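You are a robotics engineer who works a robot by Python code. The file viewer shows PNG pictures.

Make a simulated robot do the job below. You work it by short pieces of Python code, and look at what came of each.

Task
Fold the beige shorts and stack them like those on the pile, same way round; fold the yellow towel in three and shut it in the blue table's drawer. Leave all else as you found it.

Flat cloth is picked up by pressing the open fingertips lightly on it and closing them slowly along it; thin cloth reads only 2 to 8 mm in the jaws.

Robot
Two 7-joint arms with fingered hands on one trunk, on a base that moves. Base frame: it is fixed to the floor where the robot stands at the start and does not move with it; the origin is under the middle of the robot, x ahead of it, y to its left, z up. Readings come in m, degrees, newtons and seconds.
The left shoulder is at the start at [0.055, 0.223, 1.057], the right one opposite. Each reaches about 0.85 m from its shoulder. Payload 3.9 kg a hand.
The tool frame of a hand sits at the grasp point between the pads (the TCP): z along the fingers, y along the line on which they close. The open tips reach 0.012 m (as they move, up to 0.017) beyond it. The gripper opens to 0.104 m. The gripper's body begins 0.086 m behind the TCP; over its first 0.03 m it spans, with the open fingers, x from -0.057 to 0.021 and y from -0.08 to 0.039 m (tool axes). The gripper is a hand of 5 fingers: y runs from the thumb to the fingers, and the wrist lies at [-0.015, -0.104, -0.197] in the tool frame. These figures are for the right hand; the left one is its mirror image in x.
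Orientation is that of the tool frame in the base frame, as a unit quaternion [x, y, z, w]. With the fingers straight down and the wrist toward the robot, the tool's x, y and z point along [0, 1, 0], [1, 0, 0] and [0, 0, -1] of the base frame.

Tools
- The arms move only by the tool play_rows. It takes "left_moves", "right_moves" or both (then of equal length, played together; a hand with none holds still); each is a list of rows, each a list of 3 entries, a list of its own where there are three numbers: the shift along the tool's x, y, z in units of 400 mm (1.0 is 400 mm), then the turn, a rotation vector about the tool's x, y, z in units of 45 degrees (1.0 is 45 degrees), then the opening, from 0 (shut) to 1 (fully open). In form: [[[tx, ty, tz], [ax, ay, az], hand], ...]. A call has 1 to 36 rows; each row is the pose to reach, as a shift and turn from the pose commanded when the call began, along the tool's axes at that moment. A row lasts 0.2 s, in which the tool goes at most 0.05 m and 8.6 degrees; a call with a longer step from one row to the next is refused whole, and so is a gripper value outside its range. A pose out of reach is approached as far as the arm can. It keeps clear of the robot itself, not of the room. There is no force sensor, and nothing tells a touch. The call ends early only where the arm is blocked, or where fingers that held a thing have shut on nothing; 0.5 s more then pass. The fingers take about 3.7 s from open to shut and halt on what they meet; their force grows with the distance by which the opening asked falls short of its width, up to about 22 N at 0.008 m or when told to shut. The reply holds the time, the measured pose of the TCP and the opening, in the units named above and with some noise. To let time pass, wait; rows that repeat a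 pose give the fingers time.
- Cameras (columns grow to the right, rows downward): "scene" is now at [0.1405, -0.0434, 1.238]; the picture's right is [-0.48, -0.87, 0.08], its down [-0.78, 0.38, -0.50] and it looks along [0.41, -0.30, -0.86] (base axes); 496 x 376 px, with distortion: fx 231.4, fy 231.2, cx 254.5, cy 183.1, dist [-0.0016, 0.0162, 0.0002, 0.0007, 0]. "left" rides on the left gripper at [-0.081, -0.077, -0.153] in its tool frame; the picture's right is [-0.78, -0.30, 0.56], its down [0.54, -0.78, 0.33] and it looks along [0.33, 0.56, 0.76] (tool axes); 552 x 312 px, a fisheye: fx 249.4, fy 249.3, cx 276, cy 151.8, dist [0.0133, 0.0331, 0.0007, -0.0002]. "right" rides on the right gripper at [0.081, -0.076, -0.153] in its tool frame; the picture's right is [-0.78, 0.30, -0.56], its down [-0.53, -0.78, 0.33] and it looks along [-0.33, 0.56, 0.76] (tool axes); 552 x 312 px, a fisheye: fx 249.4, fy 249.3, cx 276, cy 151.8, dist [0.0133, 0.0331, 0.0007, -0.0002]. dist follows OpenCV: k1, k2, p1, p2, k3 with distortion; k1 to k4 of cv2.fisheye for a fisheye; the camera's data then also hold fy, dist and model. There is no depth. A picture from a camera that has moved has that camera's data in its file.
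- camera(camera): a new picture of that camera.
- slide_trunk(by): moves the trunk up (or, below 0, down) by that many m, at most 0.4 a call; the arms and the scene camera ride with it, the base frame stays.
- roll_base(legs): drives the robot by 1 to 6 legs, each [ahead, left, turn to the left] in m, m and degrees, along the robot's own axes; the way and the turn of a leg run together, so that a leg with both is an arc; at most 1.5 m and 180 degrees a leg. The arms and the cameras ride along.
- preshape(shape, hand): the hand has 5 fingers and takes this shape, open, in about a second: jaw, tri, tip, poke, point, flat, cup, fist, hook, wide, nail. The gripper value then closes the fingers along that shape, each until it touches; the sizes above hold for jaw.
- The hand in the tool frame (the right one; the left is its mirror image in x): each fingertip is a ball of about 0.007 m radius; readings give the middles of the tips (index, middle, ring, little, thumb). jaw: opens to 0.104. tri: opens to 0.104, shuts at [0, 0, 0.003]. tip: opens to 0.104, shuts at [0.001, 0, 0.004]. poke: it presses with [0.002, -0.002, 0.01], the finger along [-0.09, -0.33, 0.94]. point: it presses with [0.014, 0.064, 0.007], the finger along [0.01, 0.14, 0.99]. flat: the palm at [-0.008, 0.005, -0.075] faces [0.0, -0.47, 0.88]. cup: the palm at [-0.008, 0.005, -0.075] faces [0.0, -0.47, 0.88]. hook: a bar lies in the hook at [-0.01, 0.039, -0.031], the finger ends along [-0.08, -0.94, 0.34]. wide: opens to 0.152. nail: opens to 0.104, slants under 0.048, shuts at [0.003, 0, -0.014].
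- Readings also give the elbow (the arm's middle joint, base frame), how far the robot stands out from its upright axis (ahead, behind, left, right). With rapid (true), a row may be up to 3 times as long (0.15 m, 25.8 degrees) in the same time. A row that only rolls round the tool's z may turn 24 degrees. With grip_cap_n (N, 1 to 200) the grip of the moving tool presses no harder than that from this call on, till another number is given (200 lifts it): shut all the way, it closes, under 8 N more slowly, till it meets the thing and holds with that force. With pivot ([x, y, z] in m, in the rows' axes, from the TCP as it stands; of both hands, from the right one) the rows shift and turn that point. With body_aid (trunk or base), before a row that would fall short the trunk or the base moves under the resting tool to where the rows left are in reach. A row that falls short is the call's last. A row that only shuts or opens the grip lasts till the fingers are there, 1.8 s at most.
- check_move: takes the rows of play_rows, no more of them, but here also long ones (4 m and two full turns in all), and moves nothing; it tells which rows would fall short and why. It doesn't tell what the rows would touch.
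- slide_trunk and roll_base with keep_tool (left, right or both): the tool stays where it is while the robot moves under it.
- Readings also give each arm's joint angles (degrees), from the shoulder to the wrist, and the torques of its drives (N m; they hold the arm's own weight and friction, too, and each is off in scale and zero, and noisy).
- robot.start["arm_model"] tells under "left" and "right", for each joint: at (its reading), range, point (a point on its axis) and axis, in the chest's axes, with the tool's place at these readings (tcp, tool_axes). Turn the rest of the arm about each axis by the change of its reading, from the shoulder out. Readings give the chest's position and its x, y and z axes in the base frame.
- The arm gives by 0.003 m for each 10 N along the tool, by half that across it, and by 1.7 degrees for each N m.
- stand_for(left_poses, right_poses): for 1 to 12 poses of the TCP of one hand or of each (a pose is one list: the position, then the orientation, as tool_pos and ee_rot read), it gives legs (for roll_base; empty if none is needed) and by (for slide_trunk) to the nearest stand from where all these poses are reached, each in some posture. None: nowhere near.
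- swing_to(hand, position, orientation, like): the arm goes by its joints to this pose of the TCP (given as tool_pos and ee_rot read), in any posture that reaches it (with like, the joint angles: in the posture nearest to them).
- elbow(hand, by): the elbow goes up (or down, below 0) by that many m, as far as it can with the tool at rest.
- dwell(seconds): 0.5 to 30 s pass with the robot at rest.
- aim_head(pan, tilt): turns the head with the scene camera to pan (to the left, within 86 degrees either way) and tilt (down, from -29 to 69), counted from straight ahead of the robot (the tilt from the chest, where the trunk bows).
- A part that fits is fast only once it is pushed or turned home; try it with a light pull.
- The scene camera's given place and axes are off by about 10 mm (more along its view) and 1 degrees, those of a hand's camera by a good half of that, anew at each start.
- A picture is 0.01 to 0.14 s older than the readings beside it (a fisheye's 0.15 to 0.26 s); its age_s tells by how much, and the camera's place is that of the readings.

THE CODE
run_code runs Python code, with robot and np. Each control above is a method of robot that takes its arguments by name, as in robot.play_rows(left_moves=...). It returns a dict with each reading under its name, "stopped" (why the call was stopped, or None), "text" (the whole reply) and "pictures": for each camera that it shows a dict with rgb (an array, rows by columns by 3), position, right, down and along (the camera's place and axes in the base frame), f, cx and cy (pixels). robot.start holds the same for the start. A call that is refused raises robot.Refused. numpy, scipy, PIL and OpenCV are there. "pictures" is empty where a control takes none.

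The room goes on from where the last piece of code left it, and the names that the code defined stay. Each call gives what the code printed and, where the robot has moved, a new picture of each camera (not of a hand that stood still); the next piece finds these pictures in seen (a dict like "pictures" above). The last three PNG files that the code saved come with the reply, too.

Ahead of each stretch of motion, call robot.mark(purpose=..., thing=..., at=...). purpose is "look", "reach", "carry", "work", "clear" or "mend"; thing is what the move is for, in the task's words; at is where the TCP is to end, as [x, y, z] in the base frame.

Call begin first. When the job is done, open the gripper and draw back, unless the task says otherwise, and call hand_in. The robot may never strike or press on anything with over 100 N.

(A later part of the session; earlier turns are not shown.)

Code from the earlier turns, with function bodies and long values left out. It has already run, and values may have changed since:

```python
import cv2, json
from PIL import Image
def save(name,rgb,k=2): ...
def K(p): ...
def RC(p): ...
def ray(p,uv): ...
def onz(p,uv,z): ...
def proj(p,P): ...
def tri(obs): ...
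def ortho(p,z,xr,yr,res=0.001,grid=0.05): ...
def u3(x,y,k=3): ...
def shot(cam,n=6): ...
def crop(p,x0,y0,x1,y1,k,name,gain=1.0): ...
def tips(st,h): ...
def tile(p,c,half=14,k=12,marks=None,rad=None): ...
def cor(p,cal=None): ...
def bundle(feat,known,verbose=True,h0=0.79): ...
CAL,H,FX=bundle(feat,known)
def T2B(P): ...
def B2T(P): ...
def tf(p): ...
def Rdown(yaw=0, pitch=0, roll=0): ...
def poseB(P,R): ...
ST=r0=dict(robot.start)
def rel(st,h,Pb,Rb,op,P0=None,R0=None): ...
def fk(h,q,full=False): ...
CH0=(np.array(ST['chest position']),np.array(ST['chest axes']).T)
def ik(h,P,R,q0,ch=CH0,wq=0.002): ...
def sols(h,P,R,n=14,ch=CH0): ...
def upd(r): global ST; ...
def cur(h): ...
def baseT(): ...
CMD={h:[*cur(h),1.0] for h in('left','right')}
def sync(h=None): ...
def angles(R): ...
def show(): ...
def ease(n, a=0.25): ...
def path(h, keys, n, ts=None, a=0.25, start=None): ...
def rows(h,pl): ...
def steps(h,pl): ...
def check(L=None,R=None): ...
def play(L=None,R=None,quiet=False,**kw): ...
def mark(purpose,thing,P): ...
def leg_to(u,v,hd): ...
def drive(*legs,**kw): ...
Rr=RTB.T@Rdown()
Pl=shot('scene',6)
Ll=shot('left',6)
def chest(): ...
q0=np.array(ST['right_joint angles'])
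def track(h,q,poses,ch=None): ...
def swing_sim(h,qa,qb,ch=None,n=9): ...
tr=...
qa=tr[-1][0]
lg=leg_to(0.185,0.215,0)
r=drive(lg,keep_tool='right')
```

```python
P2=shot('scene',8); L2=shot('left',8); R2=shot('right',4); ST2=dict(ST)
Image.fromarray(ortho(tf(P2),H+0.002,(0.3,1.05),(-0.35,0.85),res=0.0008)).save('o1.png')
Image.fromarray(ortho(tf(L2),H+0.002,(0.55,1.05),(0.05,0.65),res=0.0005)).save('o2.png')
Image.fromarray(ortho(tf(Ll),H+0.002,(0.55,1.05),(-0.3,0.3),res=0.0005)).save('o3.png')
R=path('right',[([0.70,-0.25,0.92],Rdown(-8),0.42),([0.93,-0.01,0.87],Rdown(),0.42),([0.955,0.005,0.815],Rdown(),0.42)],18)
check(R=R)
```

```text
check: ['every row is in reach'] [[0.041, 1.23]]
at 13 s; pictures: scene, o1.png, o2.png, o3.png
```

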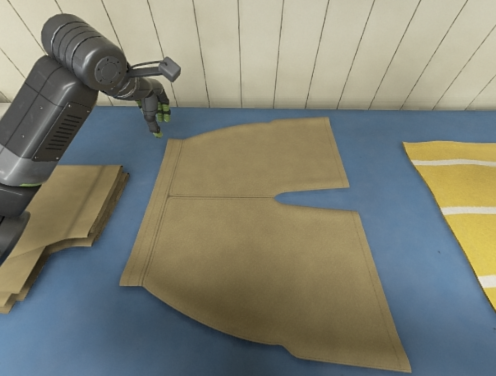

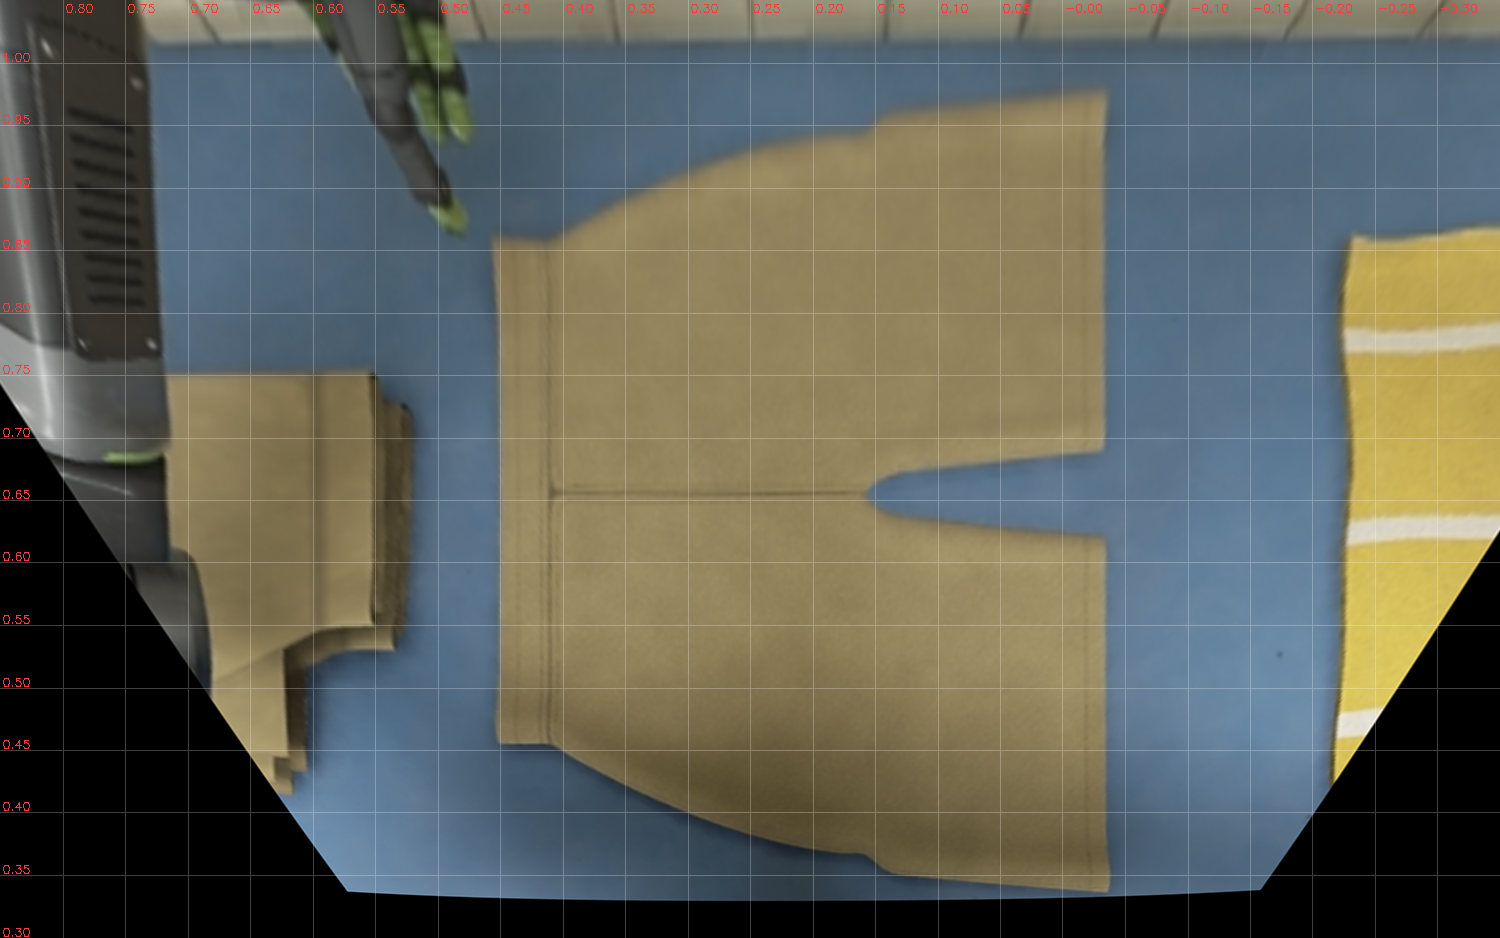

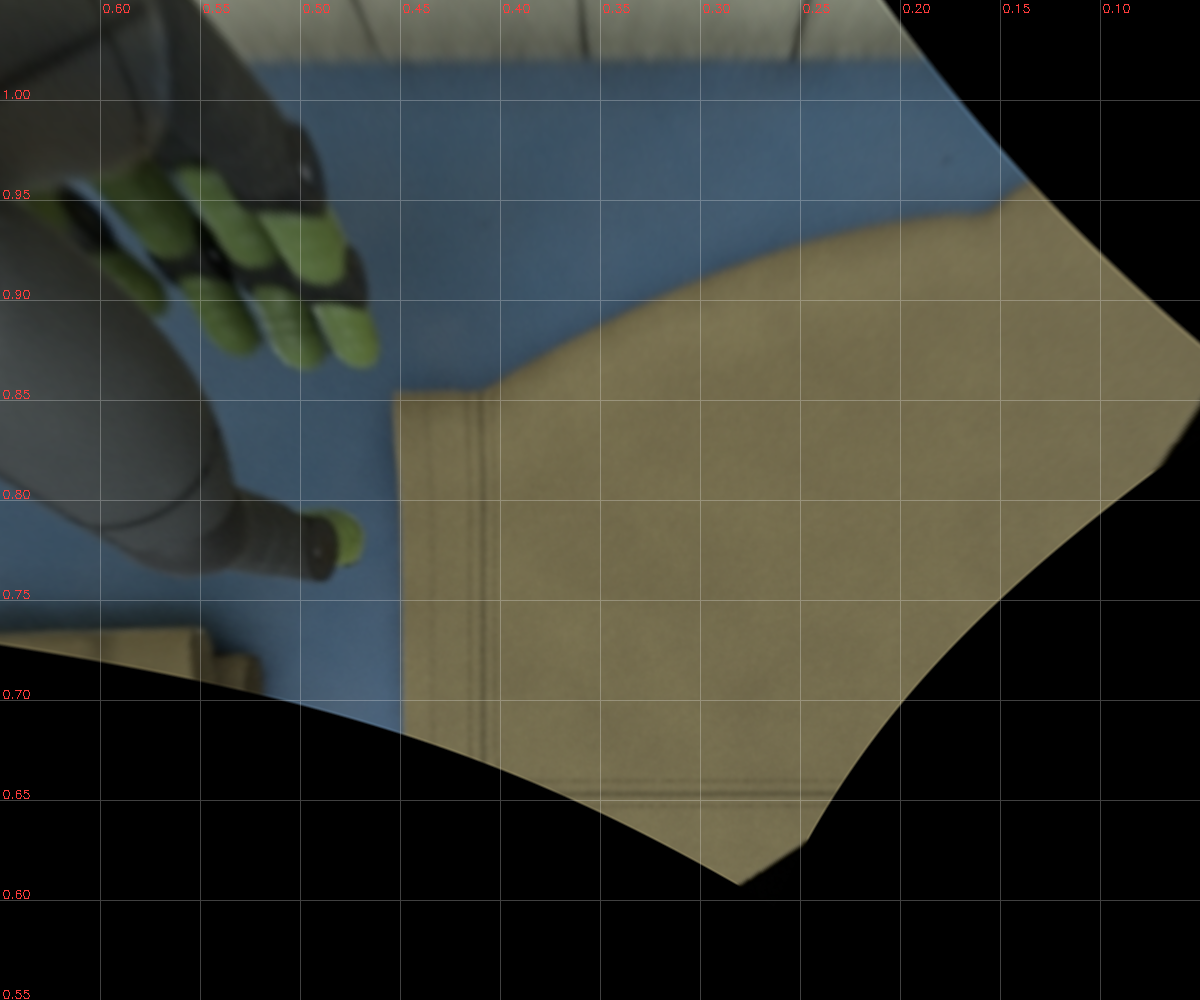

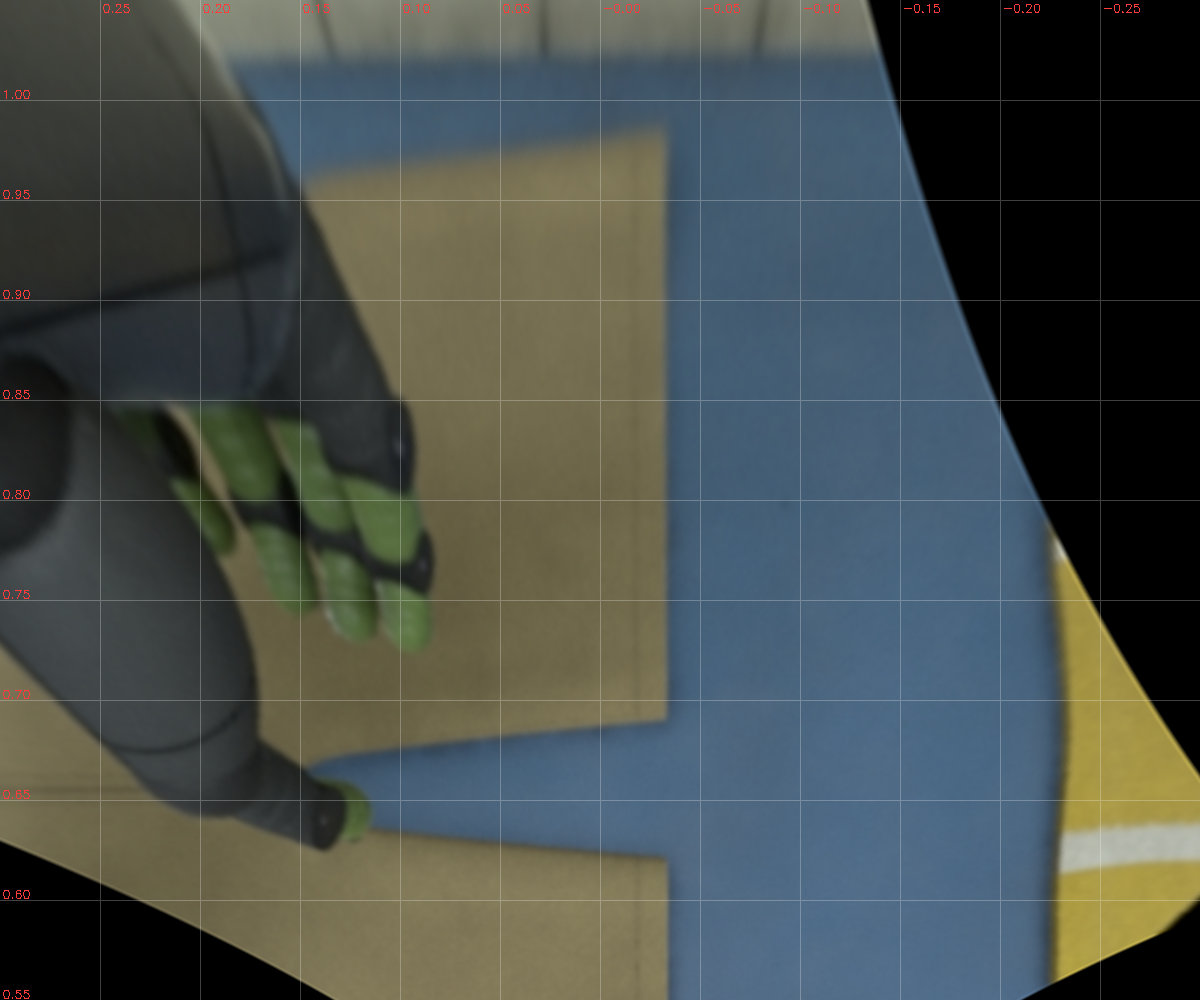

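```python
mark('reach','beige shorts',[0.943,0.0,0.812])
R=path('right',[([0.70,-0.25,0.915],Rdown(-8),0.42),([0.915,-0.025,0.875],Rdown(),0.42),([0.943,0.0,0.832],Rdown(),0.42)],17)
L=path('left',[([0.815,0.421,0.88],Rdown(),0.42),([0.830,0.42,0.832],Rdown(),0.42)],17)
if check(L,R): play(L,R)
L3=shot('left',6);R3=shot('right',6);P3=shot('scene',4); ST3=dict(ST)
def grid_on(p,pts_,k=3,name=None,col=(255,0,0)):
    im=cv2.resize(p['rgb'],None,fx=k,fy=k,interpolation=cv2.INTER_CUBIC)
    for uv in proj(tf(p),pts_):
        if np.all(np.isfinite(uv)): cv2.drawMarker(im,(int((uv[0]+.5)*k),int((uv[1]+.5)*k)),col,cv2.MARKER_CROSS,12,1)
    if name: Image.fromarray(im).save(name)
    return im
def foot(h,z=None):
    t=B2T(tips(ST,h)); t[:,2]=H if z is None else z; return t
grid_on(L3,foot('left'),name='l.png');grid_on(R3,foot('right'),name='r.png')
```

```text
check: ['every row is in reach'] [[0.007, 0.042], [0.039, 1.241]]
t 18.2 stopped None base [0.1848 0.2119 0.2918] trunk [-0.181, 0.21] out [0.82, 0.42, 0.46, 0.37]
left [0.8298 0.4214 0.8318] [ 0.2 -0.2 -0.1] err [-0.2  1.4 -0.2] open 0.0429 elbow [0.4889 0.588  0.914 ] q [66.3, 30.1, -41.4, 86.7, 35.9, -84.3, 32.9] tq [20.25, 2.64, 7.4, 2.85, -0.39, 0.56, 0.03]
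    tips [[-0.0065, 0.029, 0.0041], [0.011, 0.0284, 0.0038], [0.0268, 0.0301, 0.0001], [0.0427, 0.0312, -0.012], [0.0004, -0.0292, 0.002]] low [0.8206 0.8209 0.8245 0.8366 0.8229]
right [0.9442 0.0005 0.8327] [-0.1 -0.  -0.2] err [1.2 0.5 0.7] open 0.0438 elbow [ 0.5482 -0.0794  0.967 ] q [79.7, 14.3, -38.1, 45.2, 32.1, -69.5, 15.9] tq [18.93, 1.18, 2.33, 5.32, -0.18, 0.8, 0.0]
    tips [[0.0055, 0.0289, 0.0039], [-0.0115, 0.0286, 0.0044], [-0.0274, 0.0301, 0.0003], [-0.0431, 0.0312, -0.0117], [-0.0006, -0.0304, 0.0032]] low [0.8218 0.8213 0.8255 0.8375 0.8225]
at 18 s; pictures: scene, right, left, l.png, r.png
```

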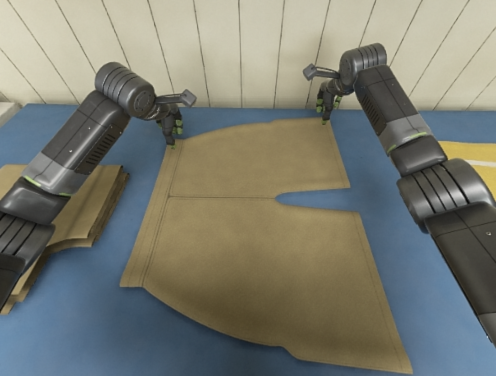

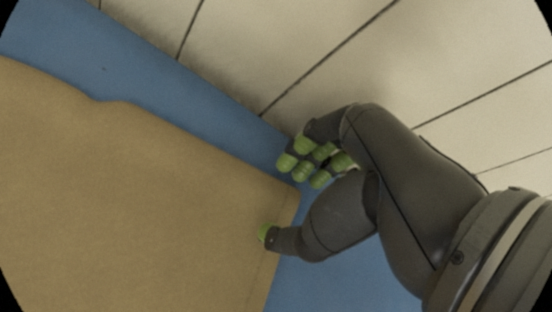

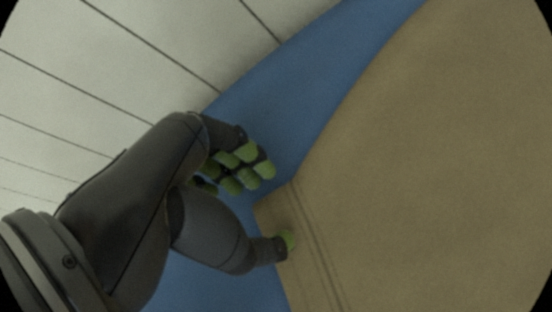

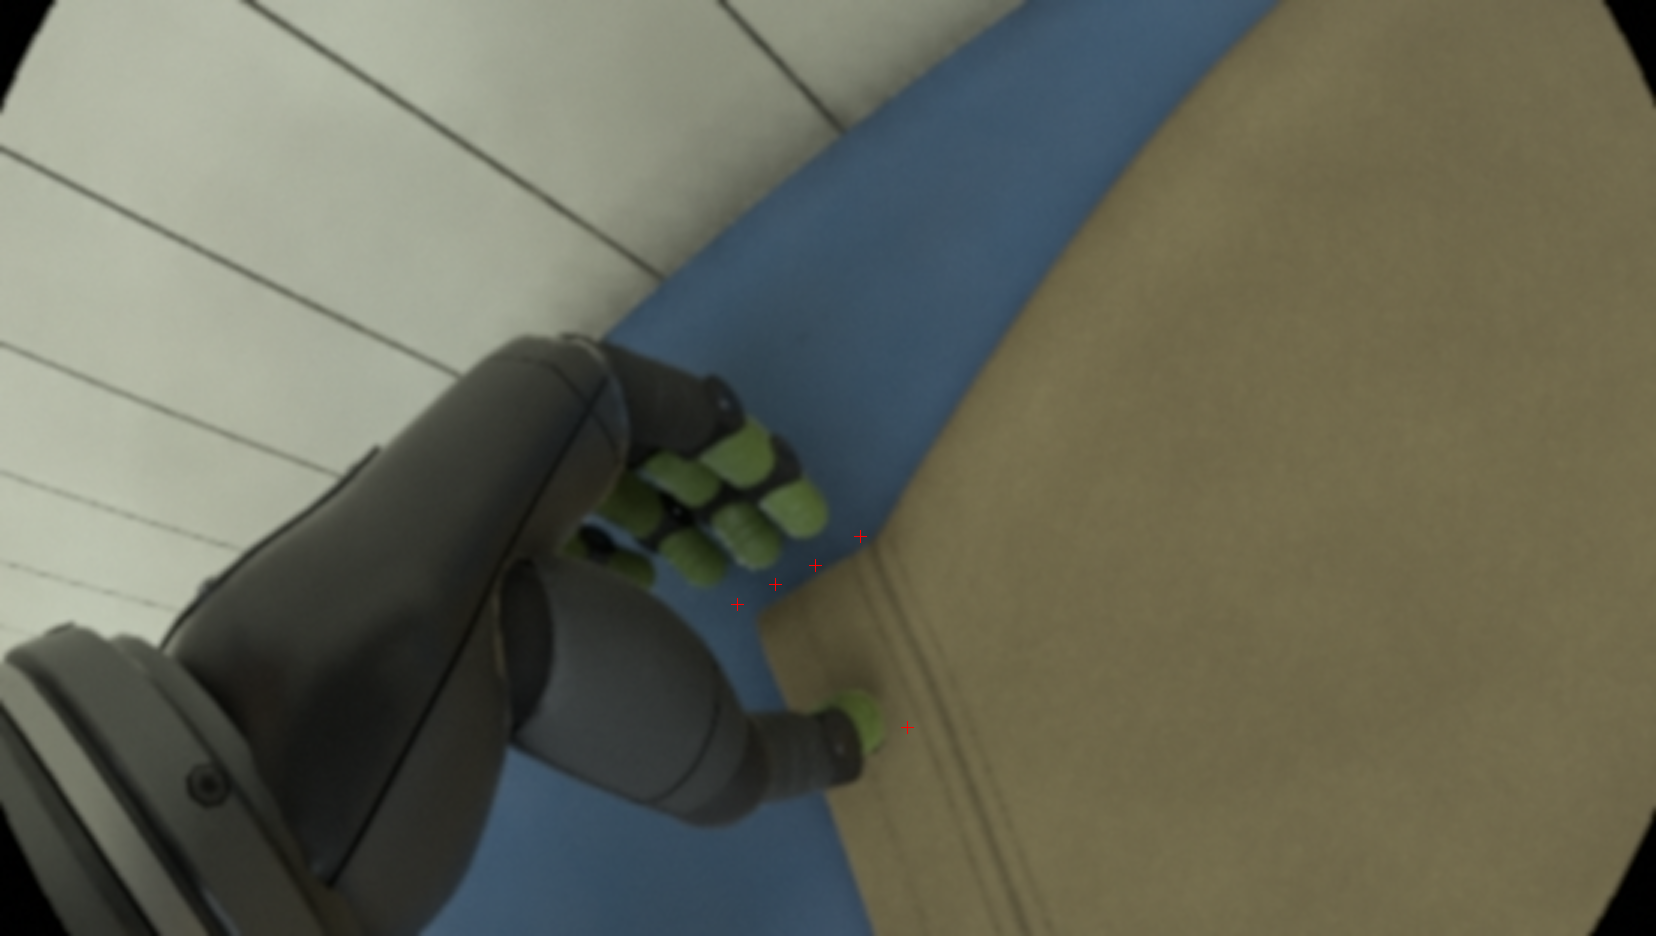

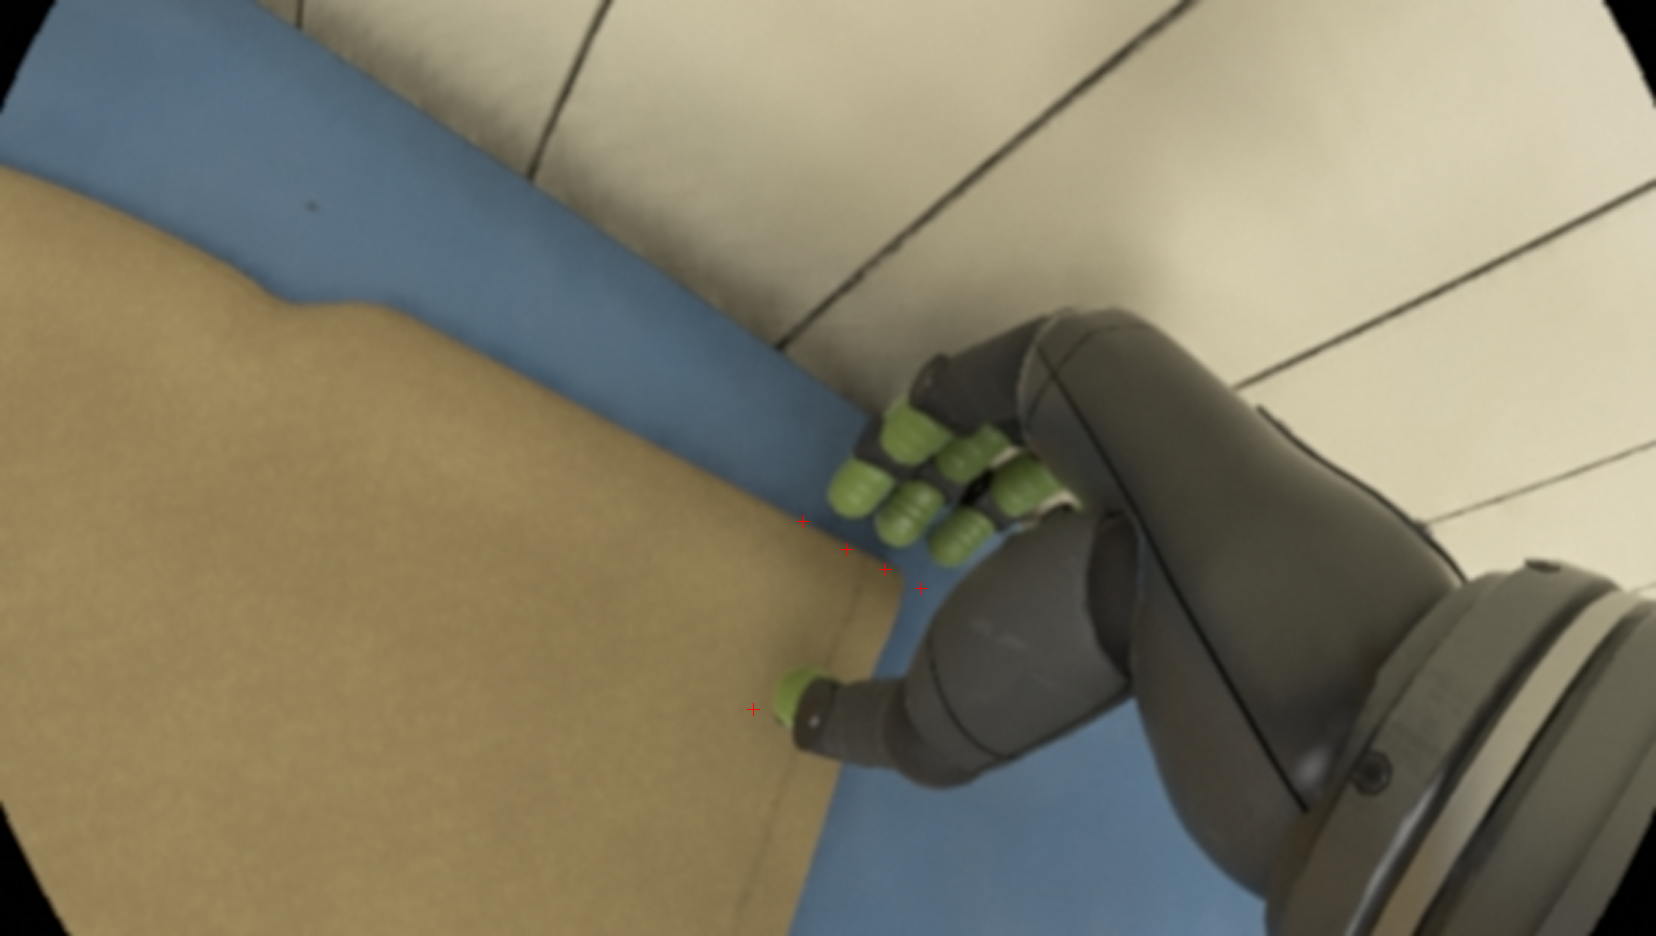

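```python
L=path('left',[([0.830,0.42,0.811],Rdown(),0.42)],4)
R=path('right',[([0.943,0.0,0.811],Rdown(),0.42)],4)
play(L,R)
```

```text
t 19.4 stopped None base [0.1848 0.2119 0.2918] trunk [-0.181, 0.21] out [0.82, 0.42, 0.46, 0.36]
left [0.8298 0.4207 0.8133] [ 0.2 -0.2 -0.1] err [-0.2  0.7  2.3] open 0.0432 elbow [0.4836 0.5872 0.905 ] q [64.4, 30.0, -41.7, 86.0, 34.8, -82.0, 33.0] tq [17.2, 1.9, 5.6, 2.06, -0.13, 0.16, -0.06]
    tips [[-0.0065, 0.029, 0.0041], [0.011, 0.0284, 0.0038], [0.0268, 0.0301, 0.0001], [0.0427, 0.0312, -0.012], [0.0004, -0.0292, 0.002]] low [0.8021 0.8024 0.806  0.8181 0.8044]
right [0.944  0.0008 0.8133] [-0.1  0.1 -0.1] err [1.  0.8 2.3] open 0.0437 elbow [ 0.5455 -0.0778  0.959 ] q [78.2, 13.9, -38.2, 44.1, 31.6, -67.1, 15.8] tq [17.94, 0.46, 1.72, 4.2, 0.06, 0.57, -0.09]
    tips [[0.0055, 0.0289, 0.0039], [-0.0115, 0.0286, 0.0044], [-0.0274, 0.0301, 0.0003], [-0.0431, 0.0312, -0.0117], [0.0003, -0.029, 0.0027]] low [0.8024 0.802  0.8061 0.8181 0.8036]
at 19 s; pictures: scene, right, left
```

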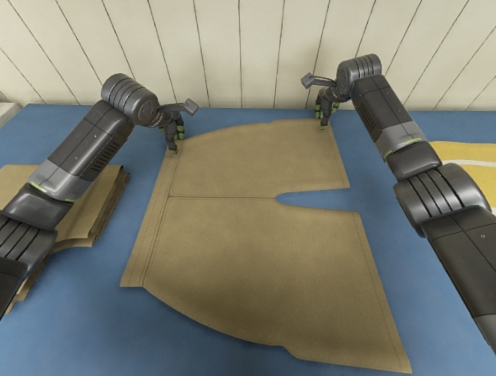

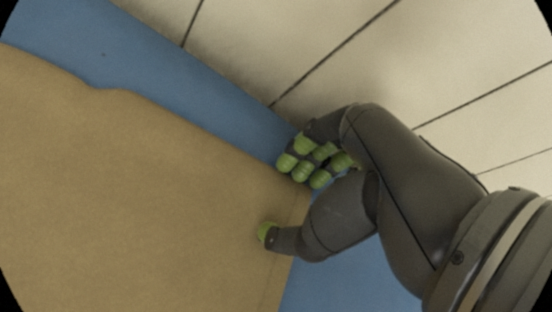

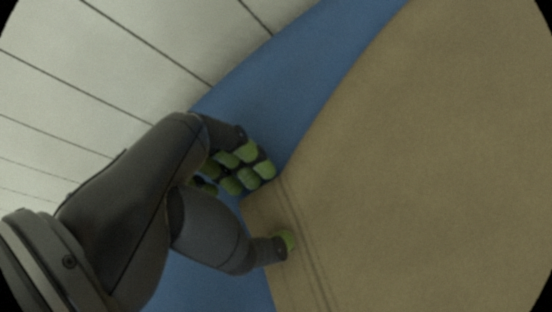

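```python
def pinch_path(h,shift,dz=-0.001,n=10,hold=2,o1=0.0):
    P,R,o=CMD[h]; out=[]
    for i in range(1,n+1):
        s=i/n; out.append((P+R[:,1]*shift*s+np.array([0,0,dz*min(1,3*s)]),R,o+(o1-o)*s))
    return out+[out[-1]]*hold
mark('work','beige shorts',[0.923,0.0,0.811])
play(pinch_path('left',-0.019),pinch_path('right',-0.019))
L4=shot('left',4);R4=shot('right',4)
crop(L4,180,110,380,290,6,'l.png',1.3);crop(R4,180,110,380,290,6,'r.png',1.3)
```

```text
t 22.3 stopped None base [0.1848 0.2119 0.2918] trunk [-0.181, 0.21] out [0.79, 0.42, 0.47, 0.38]
left [0.8113 0.4213 0.8123] [-0.3  0.3 -0.2] err [0.3 1.3 2.3] open 0.0078 elbow [0.4727 0.5979 0.899 ] q [62.0, 32.1, -41.1, 91.5, 34.8, -83.2, 34.7] tq [15.82, 3.38, 5.58, 2.05, 0.01, -0.24, -0.05]
    tips [[-0.007, 0.0145, 0.0052], [0.0126, 0.0108, 0.0036], [0.0274, 0.0057, 0.0008], [0.0427, 0.0077, -0.0114], [-0.0025, -0.0032, 0.0001]] low [0.8002 0.8017 0.8044 0.8166 0.8052]
right [0.9252 0.0008 0.8137] [-0.1  0.4 -0.1] err [1.2 0.8 3.7] open 0.007 elbow [ 0.5342 -0.0957  0.94  ] q [74.3, 17.1, -37.9, 54.1, 31.0, -71.0, 19.1] tq [15.24, 1.34, 1.85, 3.02, -0.07, -0.03, -0.13]
    tips [[0.0054, 0.0125, 0.0039], [-0.0107, 0.0091, 0.0029], [-0.026, 0.0063, 0.0001], [-0.0437, 0.0075, -0.0126], [0.0019, -0.001, -0.0009]] low [0.8029 0.8039 0.8067 0.8194 0.8076]
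at 22 s; pictures: scene, right, left, l.png, r.png
```

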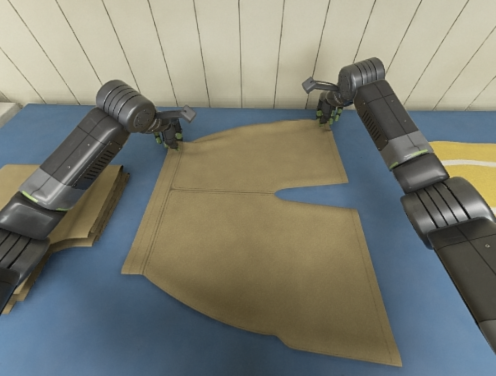

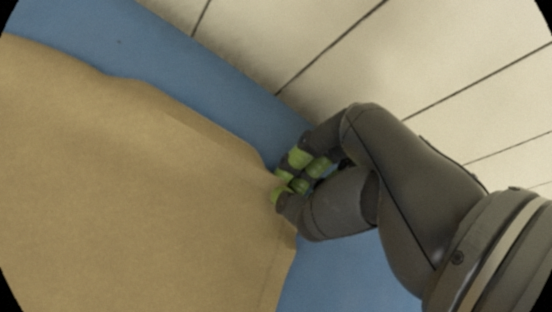

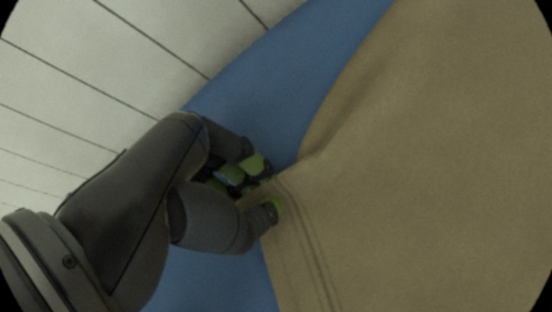

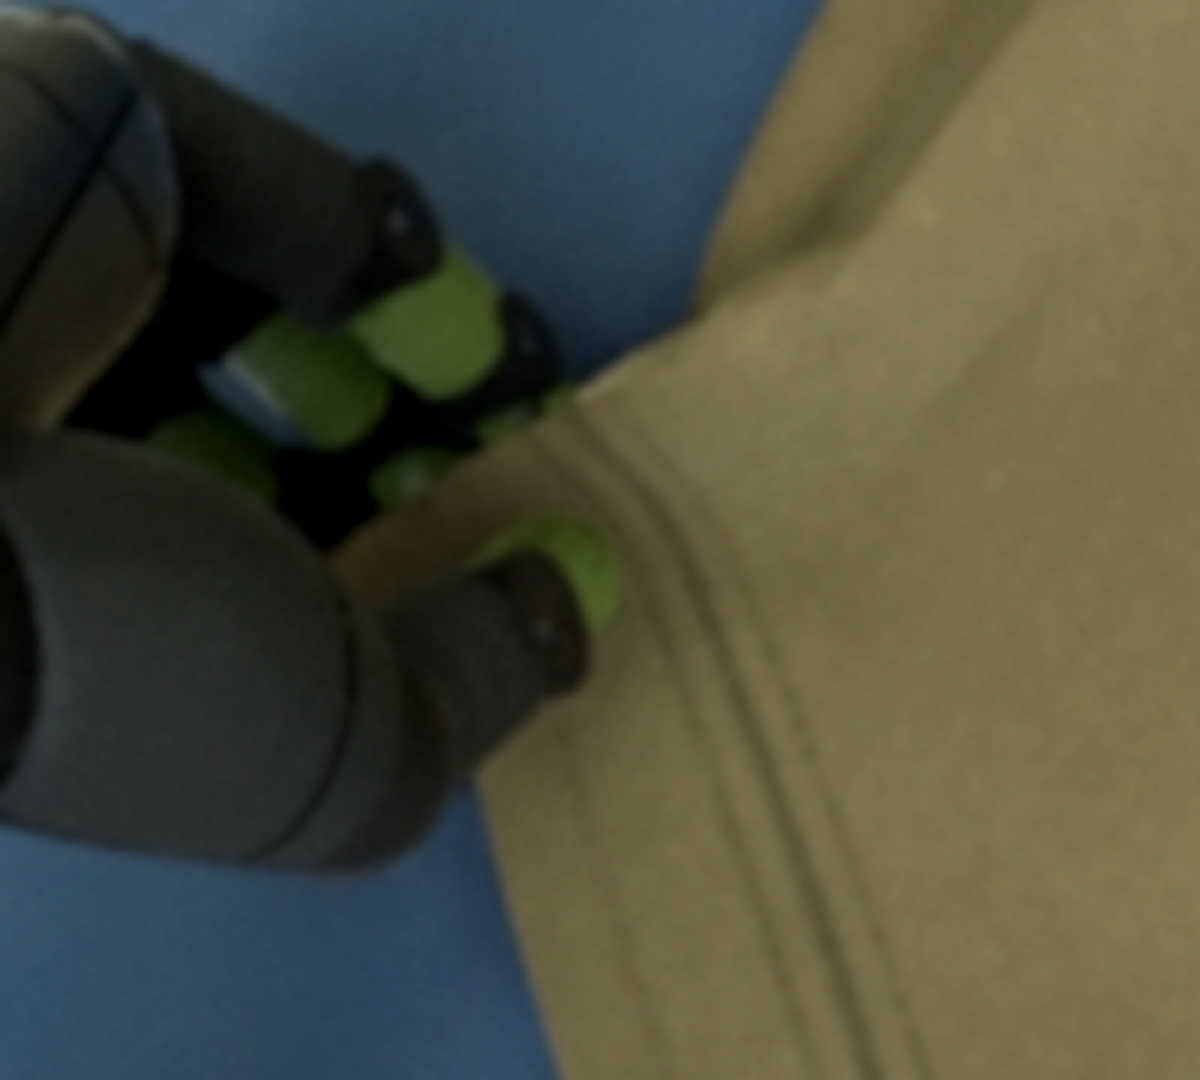

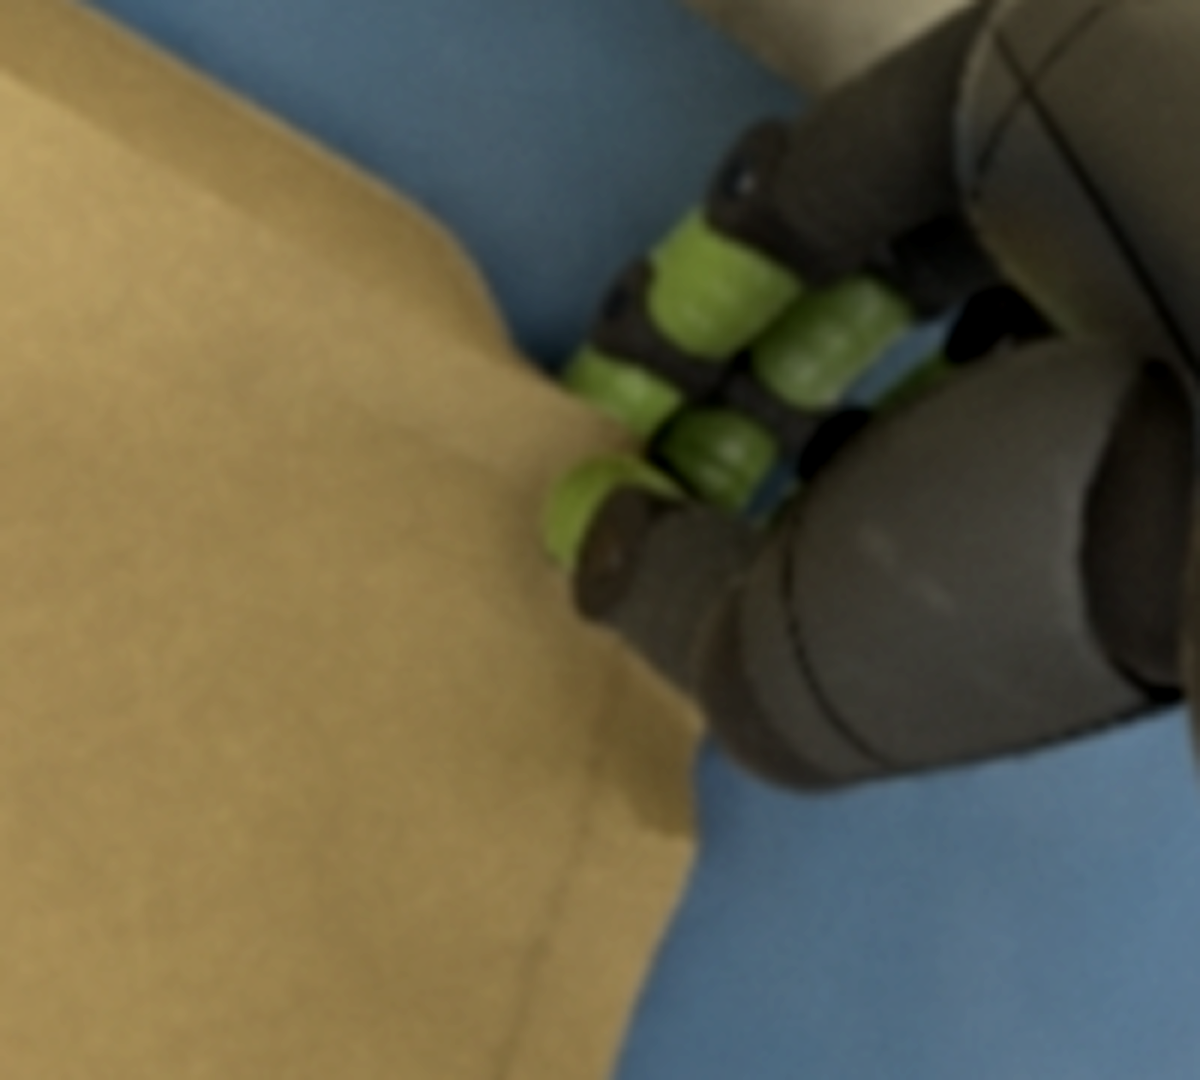

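```python
P4=shot('scene',6)
Image.fromarray(ortho(tf(P4),H+0.005,(0.3,1.05),(-0.15,0.6),res=0.0006)).save('o1.png')
a=ortho(tf(L4),H+0.005,(0.6,1.0),(0.15,0.55),res=0.0005); b=ortho(tf(R4),H+0.005,(0.6,1.0),(-0.1,0.3),res=0.0005)
Image.fromarray(np.hstack([a,b])).save('o2.png')
```

```text
at 23 s; pictures: o1.png, o2.png
```

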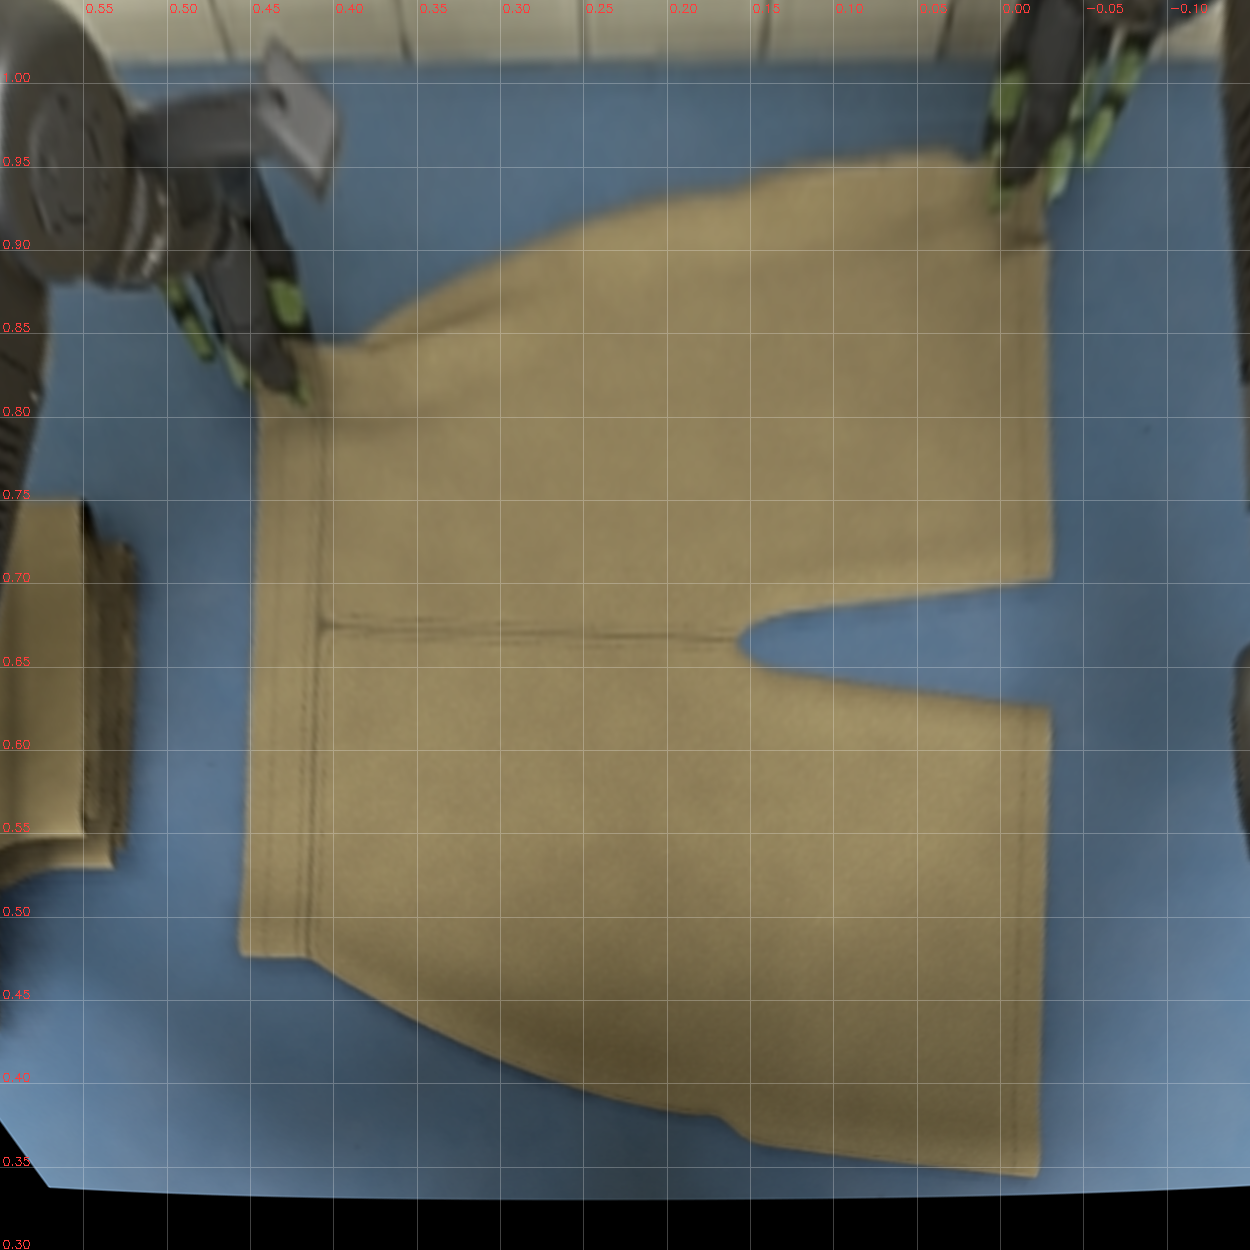

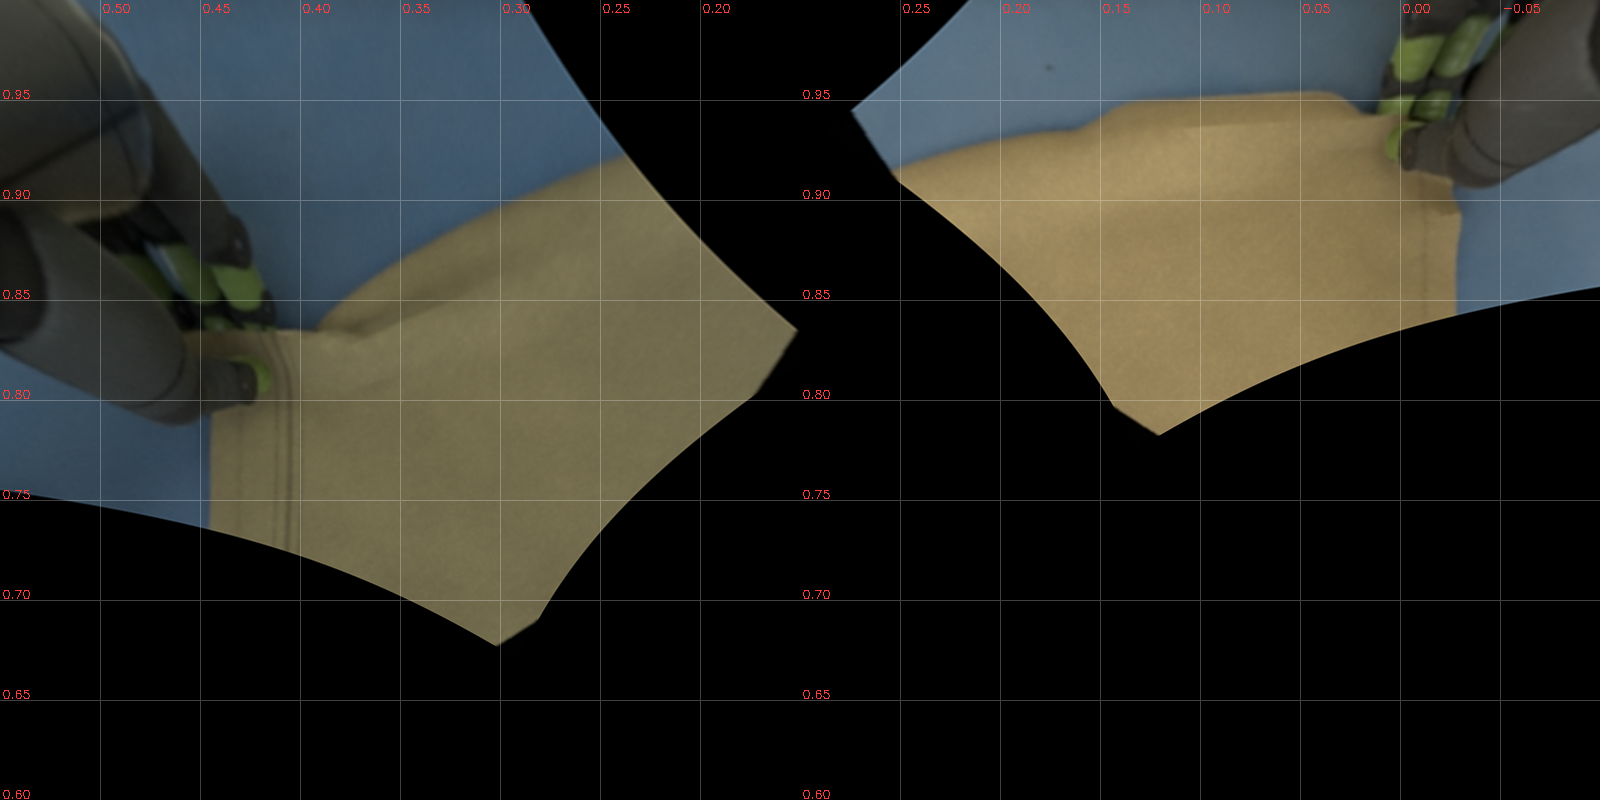

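```python
mark('work','beige shorts',[0.39,0.005,0.828])
L=path('left',[([0.803,0.419,0.85],Rdown(),0),([0.772,0.417,0.90],Rdown(4),0)],11)
R=path('right',[([0.895,0.001,0.895],Rdown(),0),([0.805,0.002,1.005],Rdown(4),0)],11)
if check(L,R): play(L,R)
save('s.png',shot('scene',3)['rgb'],3)
```

```text
check: ['every row is in reach'] [[0.012, 0.705], [0.027, 0.705]]
t 25.7 stopped None base [0.1849 0.212  0.2918] trunk [-0.181, 0.21] out [0.67, 0.42, 0.47, 0.44]
left [0.7719 0.4178 0.8998] [ 3.7 -0.3 -0.1] err [-0.1  0.8 -0.2] open 0.0045 elbow [0.4867 0.605  0.931 ] q [69.0, 33.4, -38.7, 101.6, 38.9, -99.6, 41.5] tq [19.51, 2.93, 7.61, 2.1, -0.63, 0.36, -0.03]
    tips [[-0.0061, 0.0144, 0.0048], [0.0112, 0.0095, 0.0028], [0.0276, 0.0038, -0.0003], [0.0427, 0.0057, -0.012], [-0.0025, -0.0032, 0.0001]] low [0.8879 0.8899 0.893  0.9047 0.8927]
right [0.8059 0.003  1.0056] [ 3.8 -0.  -0.2] err [0.9 1.  0.6] open 0.0029 elbow [ 0.5307 -0.1462  0.988 ] q [82.2, 26.2, -31.5, 87.6, 41.5, -105.6, 25.6] tq [16.96, 1.69, 3.81, 2.48, -0.34, 0.63, -0.1]
    tips [[0.0075, 0.0107, 0.0049], [-0.0104, 0.007, 0.0033], [-0.0269, 0.0022, 0.0002], [-0.0417, 0.0053, -0.0116], [0.003, -0.0008, -0.0001]] low [0.9937 0.9953 0.9985 1.0103 0.9987]
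at 26 s; pictures: scene, right, left, s.png
```

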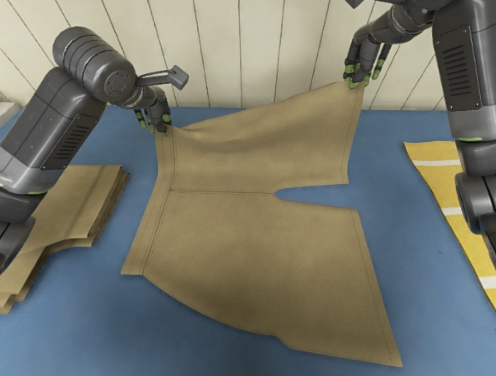

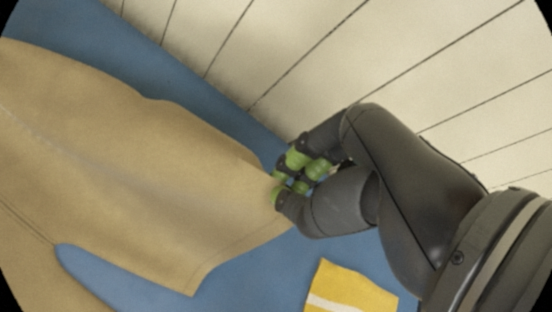

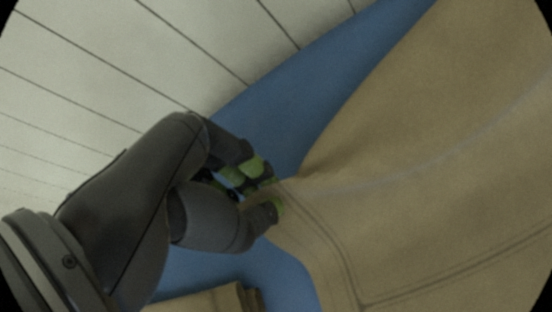

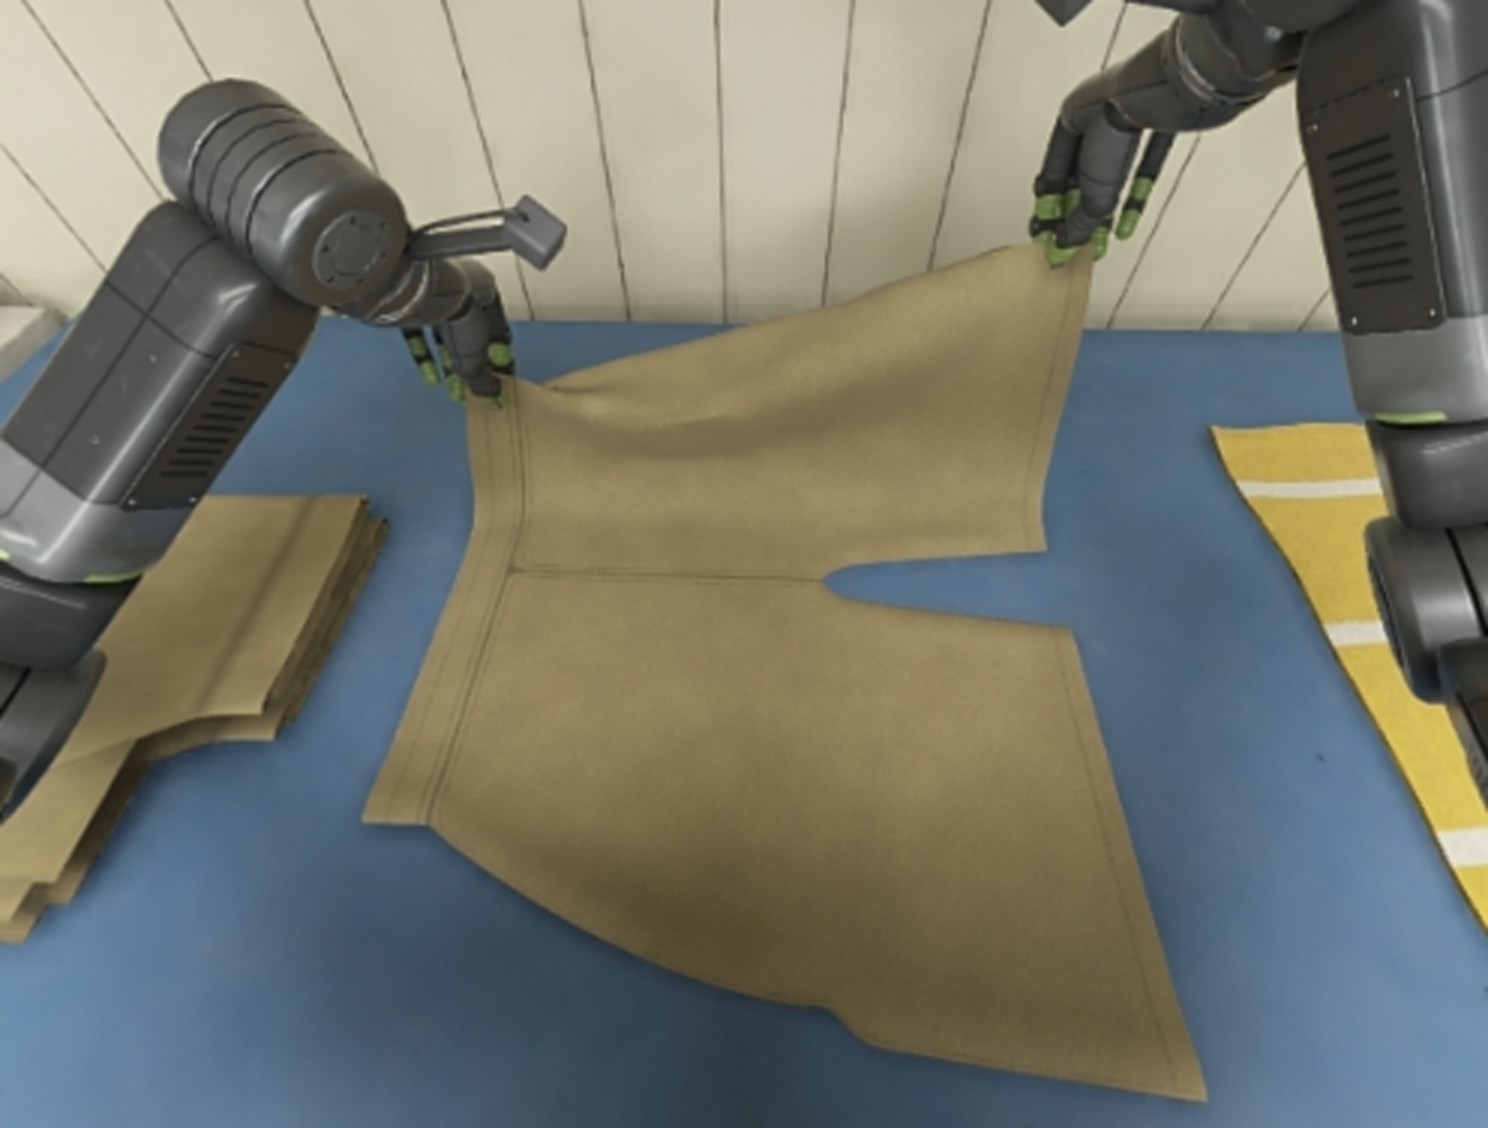

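```python
def ride_to(Lt,Rt):
    l,r=cur('left')[0][:2],cur('right')[0][:2]; Lt,Rt=np.array(Lt),np.array(Rt)
    a=np.arctan2(*(Lt-Rt)[::-1])-np.arctan2(*(l-r)[::-1]); M=np.array([[np.cos(a),-np.sin(a)],[np.sin(a),np.cos(a)]])
    b=baseT(); nb=(Lt+Rt)/2+M@(b[:2]-(l+r)/2)
    return nb[0],nb[1],b[2]+np.degrees(a)
tg=ride_to([0.578,0.422],[0.535,0.007]); lg=leg_to(*tg); print(tg,lg)
drive(lg)
P5=shot('scene',3); save('s.png',P5['rgb'],3)
```

```text
(np.float64(-0.03695824377436108), np.float64(0.32728004210076844), np.float64(-10.310408603108863)) [-0.2313739732250138, 0.09557795886336092, -10.602256303044793]
t 28.6 stopped None base [ -0.0412   0.3211 -10.0082] trunk [-0.181, 0.21] out [0.67, 0.42, 0.47, 0.44]
left [0.5761 0.4238 0.9005] [-6.4  0.2 -0.1] err [0. 0. 0.] open 0.0045 elbow [0.3297 0.6587 0.931 ] q [68.9, 33.5, -38.7, 102.0, 38.4, -99.5, 41.8] tq [18.03, 2.32, 7.44, 1.48, -0.78, 0.46, -0.05]
    tips [[-0.0061, 0.0144, 0.0048], [0.0112, 0.0095, 0.0028], [0.0276, 0.0038, -0.0003], [0.0427, 0.0057, -0.012], [-0.0025, -0.0032, 0.0001]] low [0.8888 0.8907 0.8938 0.9055 0.8934]
right [0.5348 0.0095 1.0064] [-6.5 -0.  -0.2] err [0. 0. 0.] open 0.0029 elbow [ 0.2381 -0.0889  0.988 ] q [82.2, 26.2, -31.5, 87.6, 41.5, -105.7, 25.6] tq [15.96, 1.8, 3.38, 2.22, -0.5, 0.74, -0.1]
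    tips [[0.0075, 0.0107, 0.0049], [-0.0104, 0.007, 0.0033], [-0.0269, 0.0022, 0.0002], [-0.0417, 0.0053, -0.0116], [0.003, -0.0008, -0.0001]] low [0.9945 0.9961 0.9993 1.0111 0.9995]
at 29 s; pictures: scene, right, left, s.png
```

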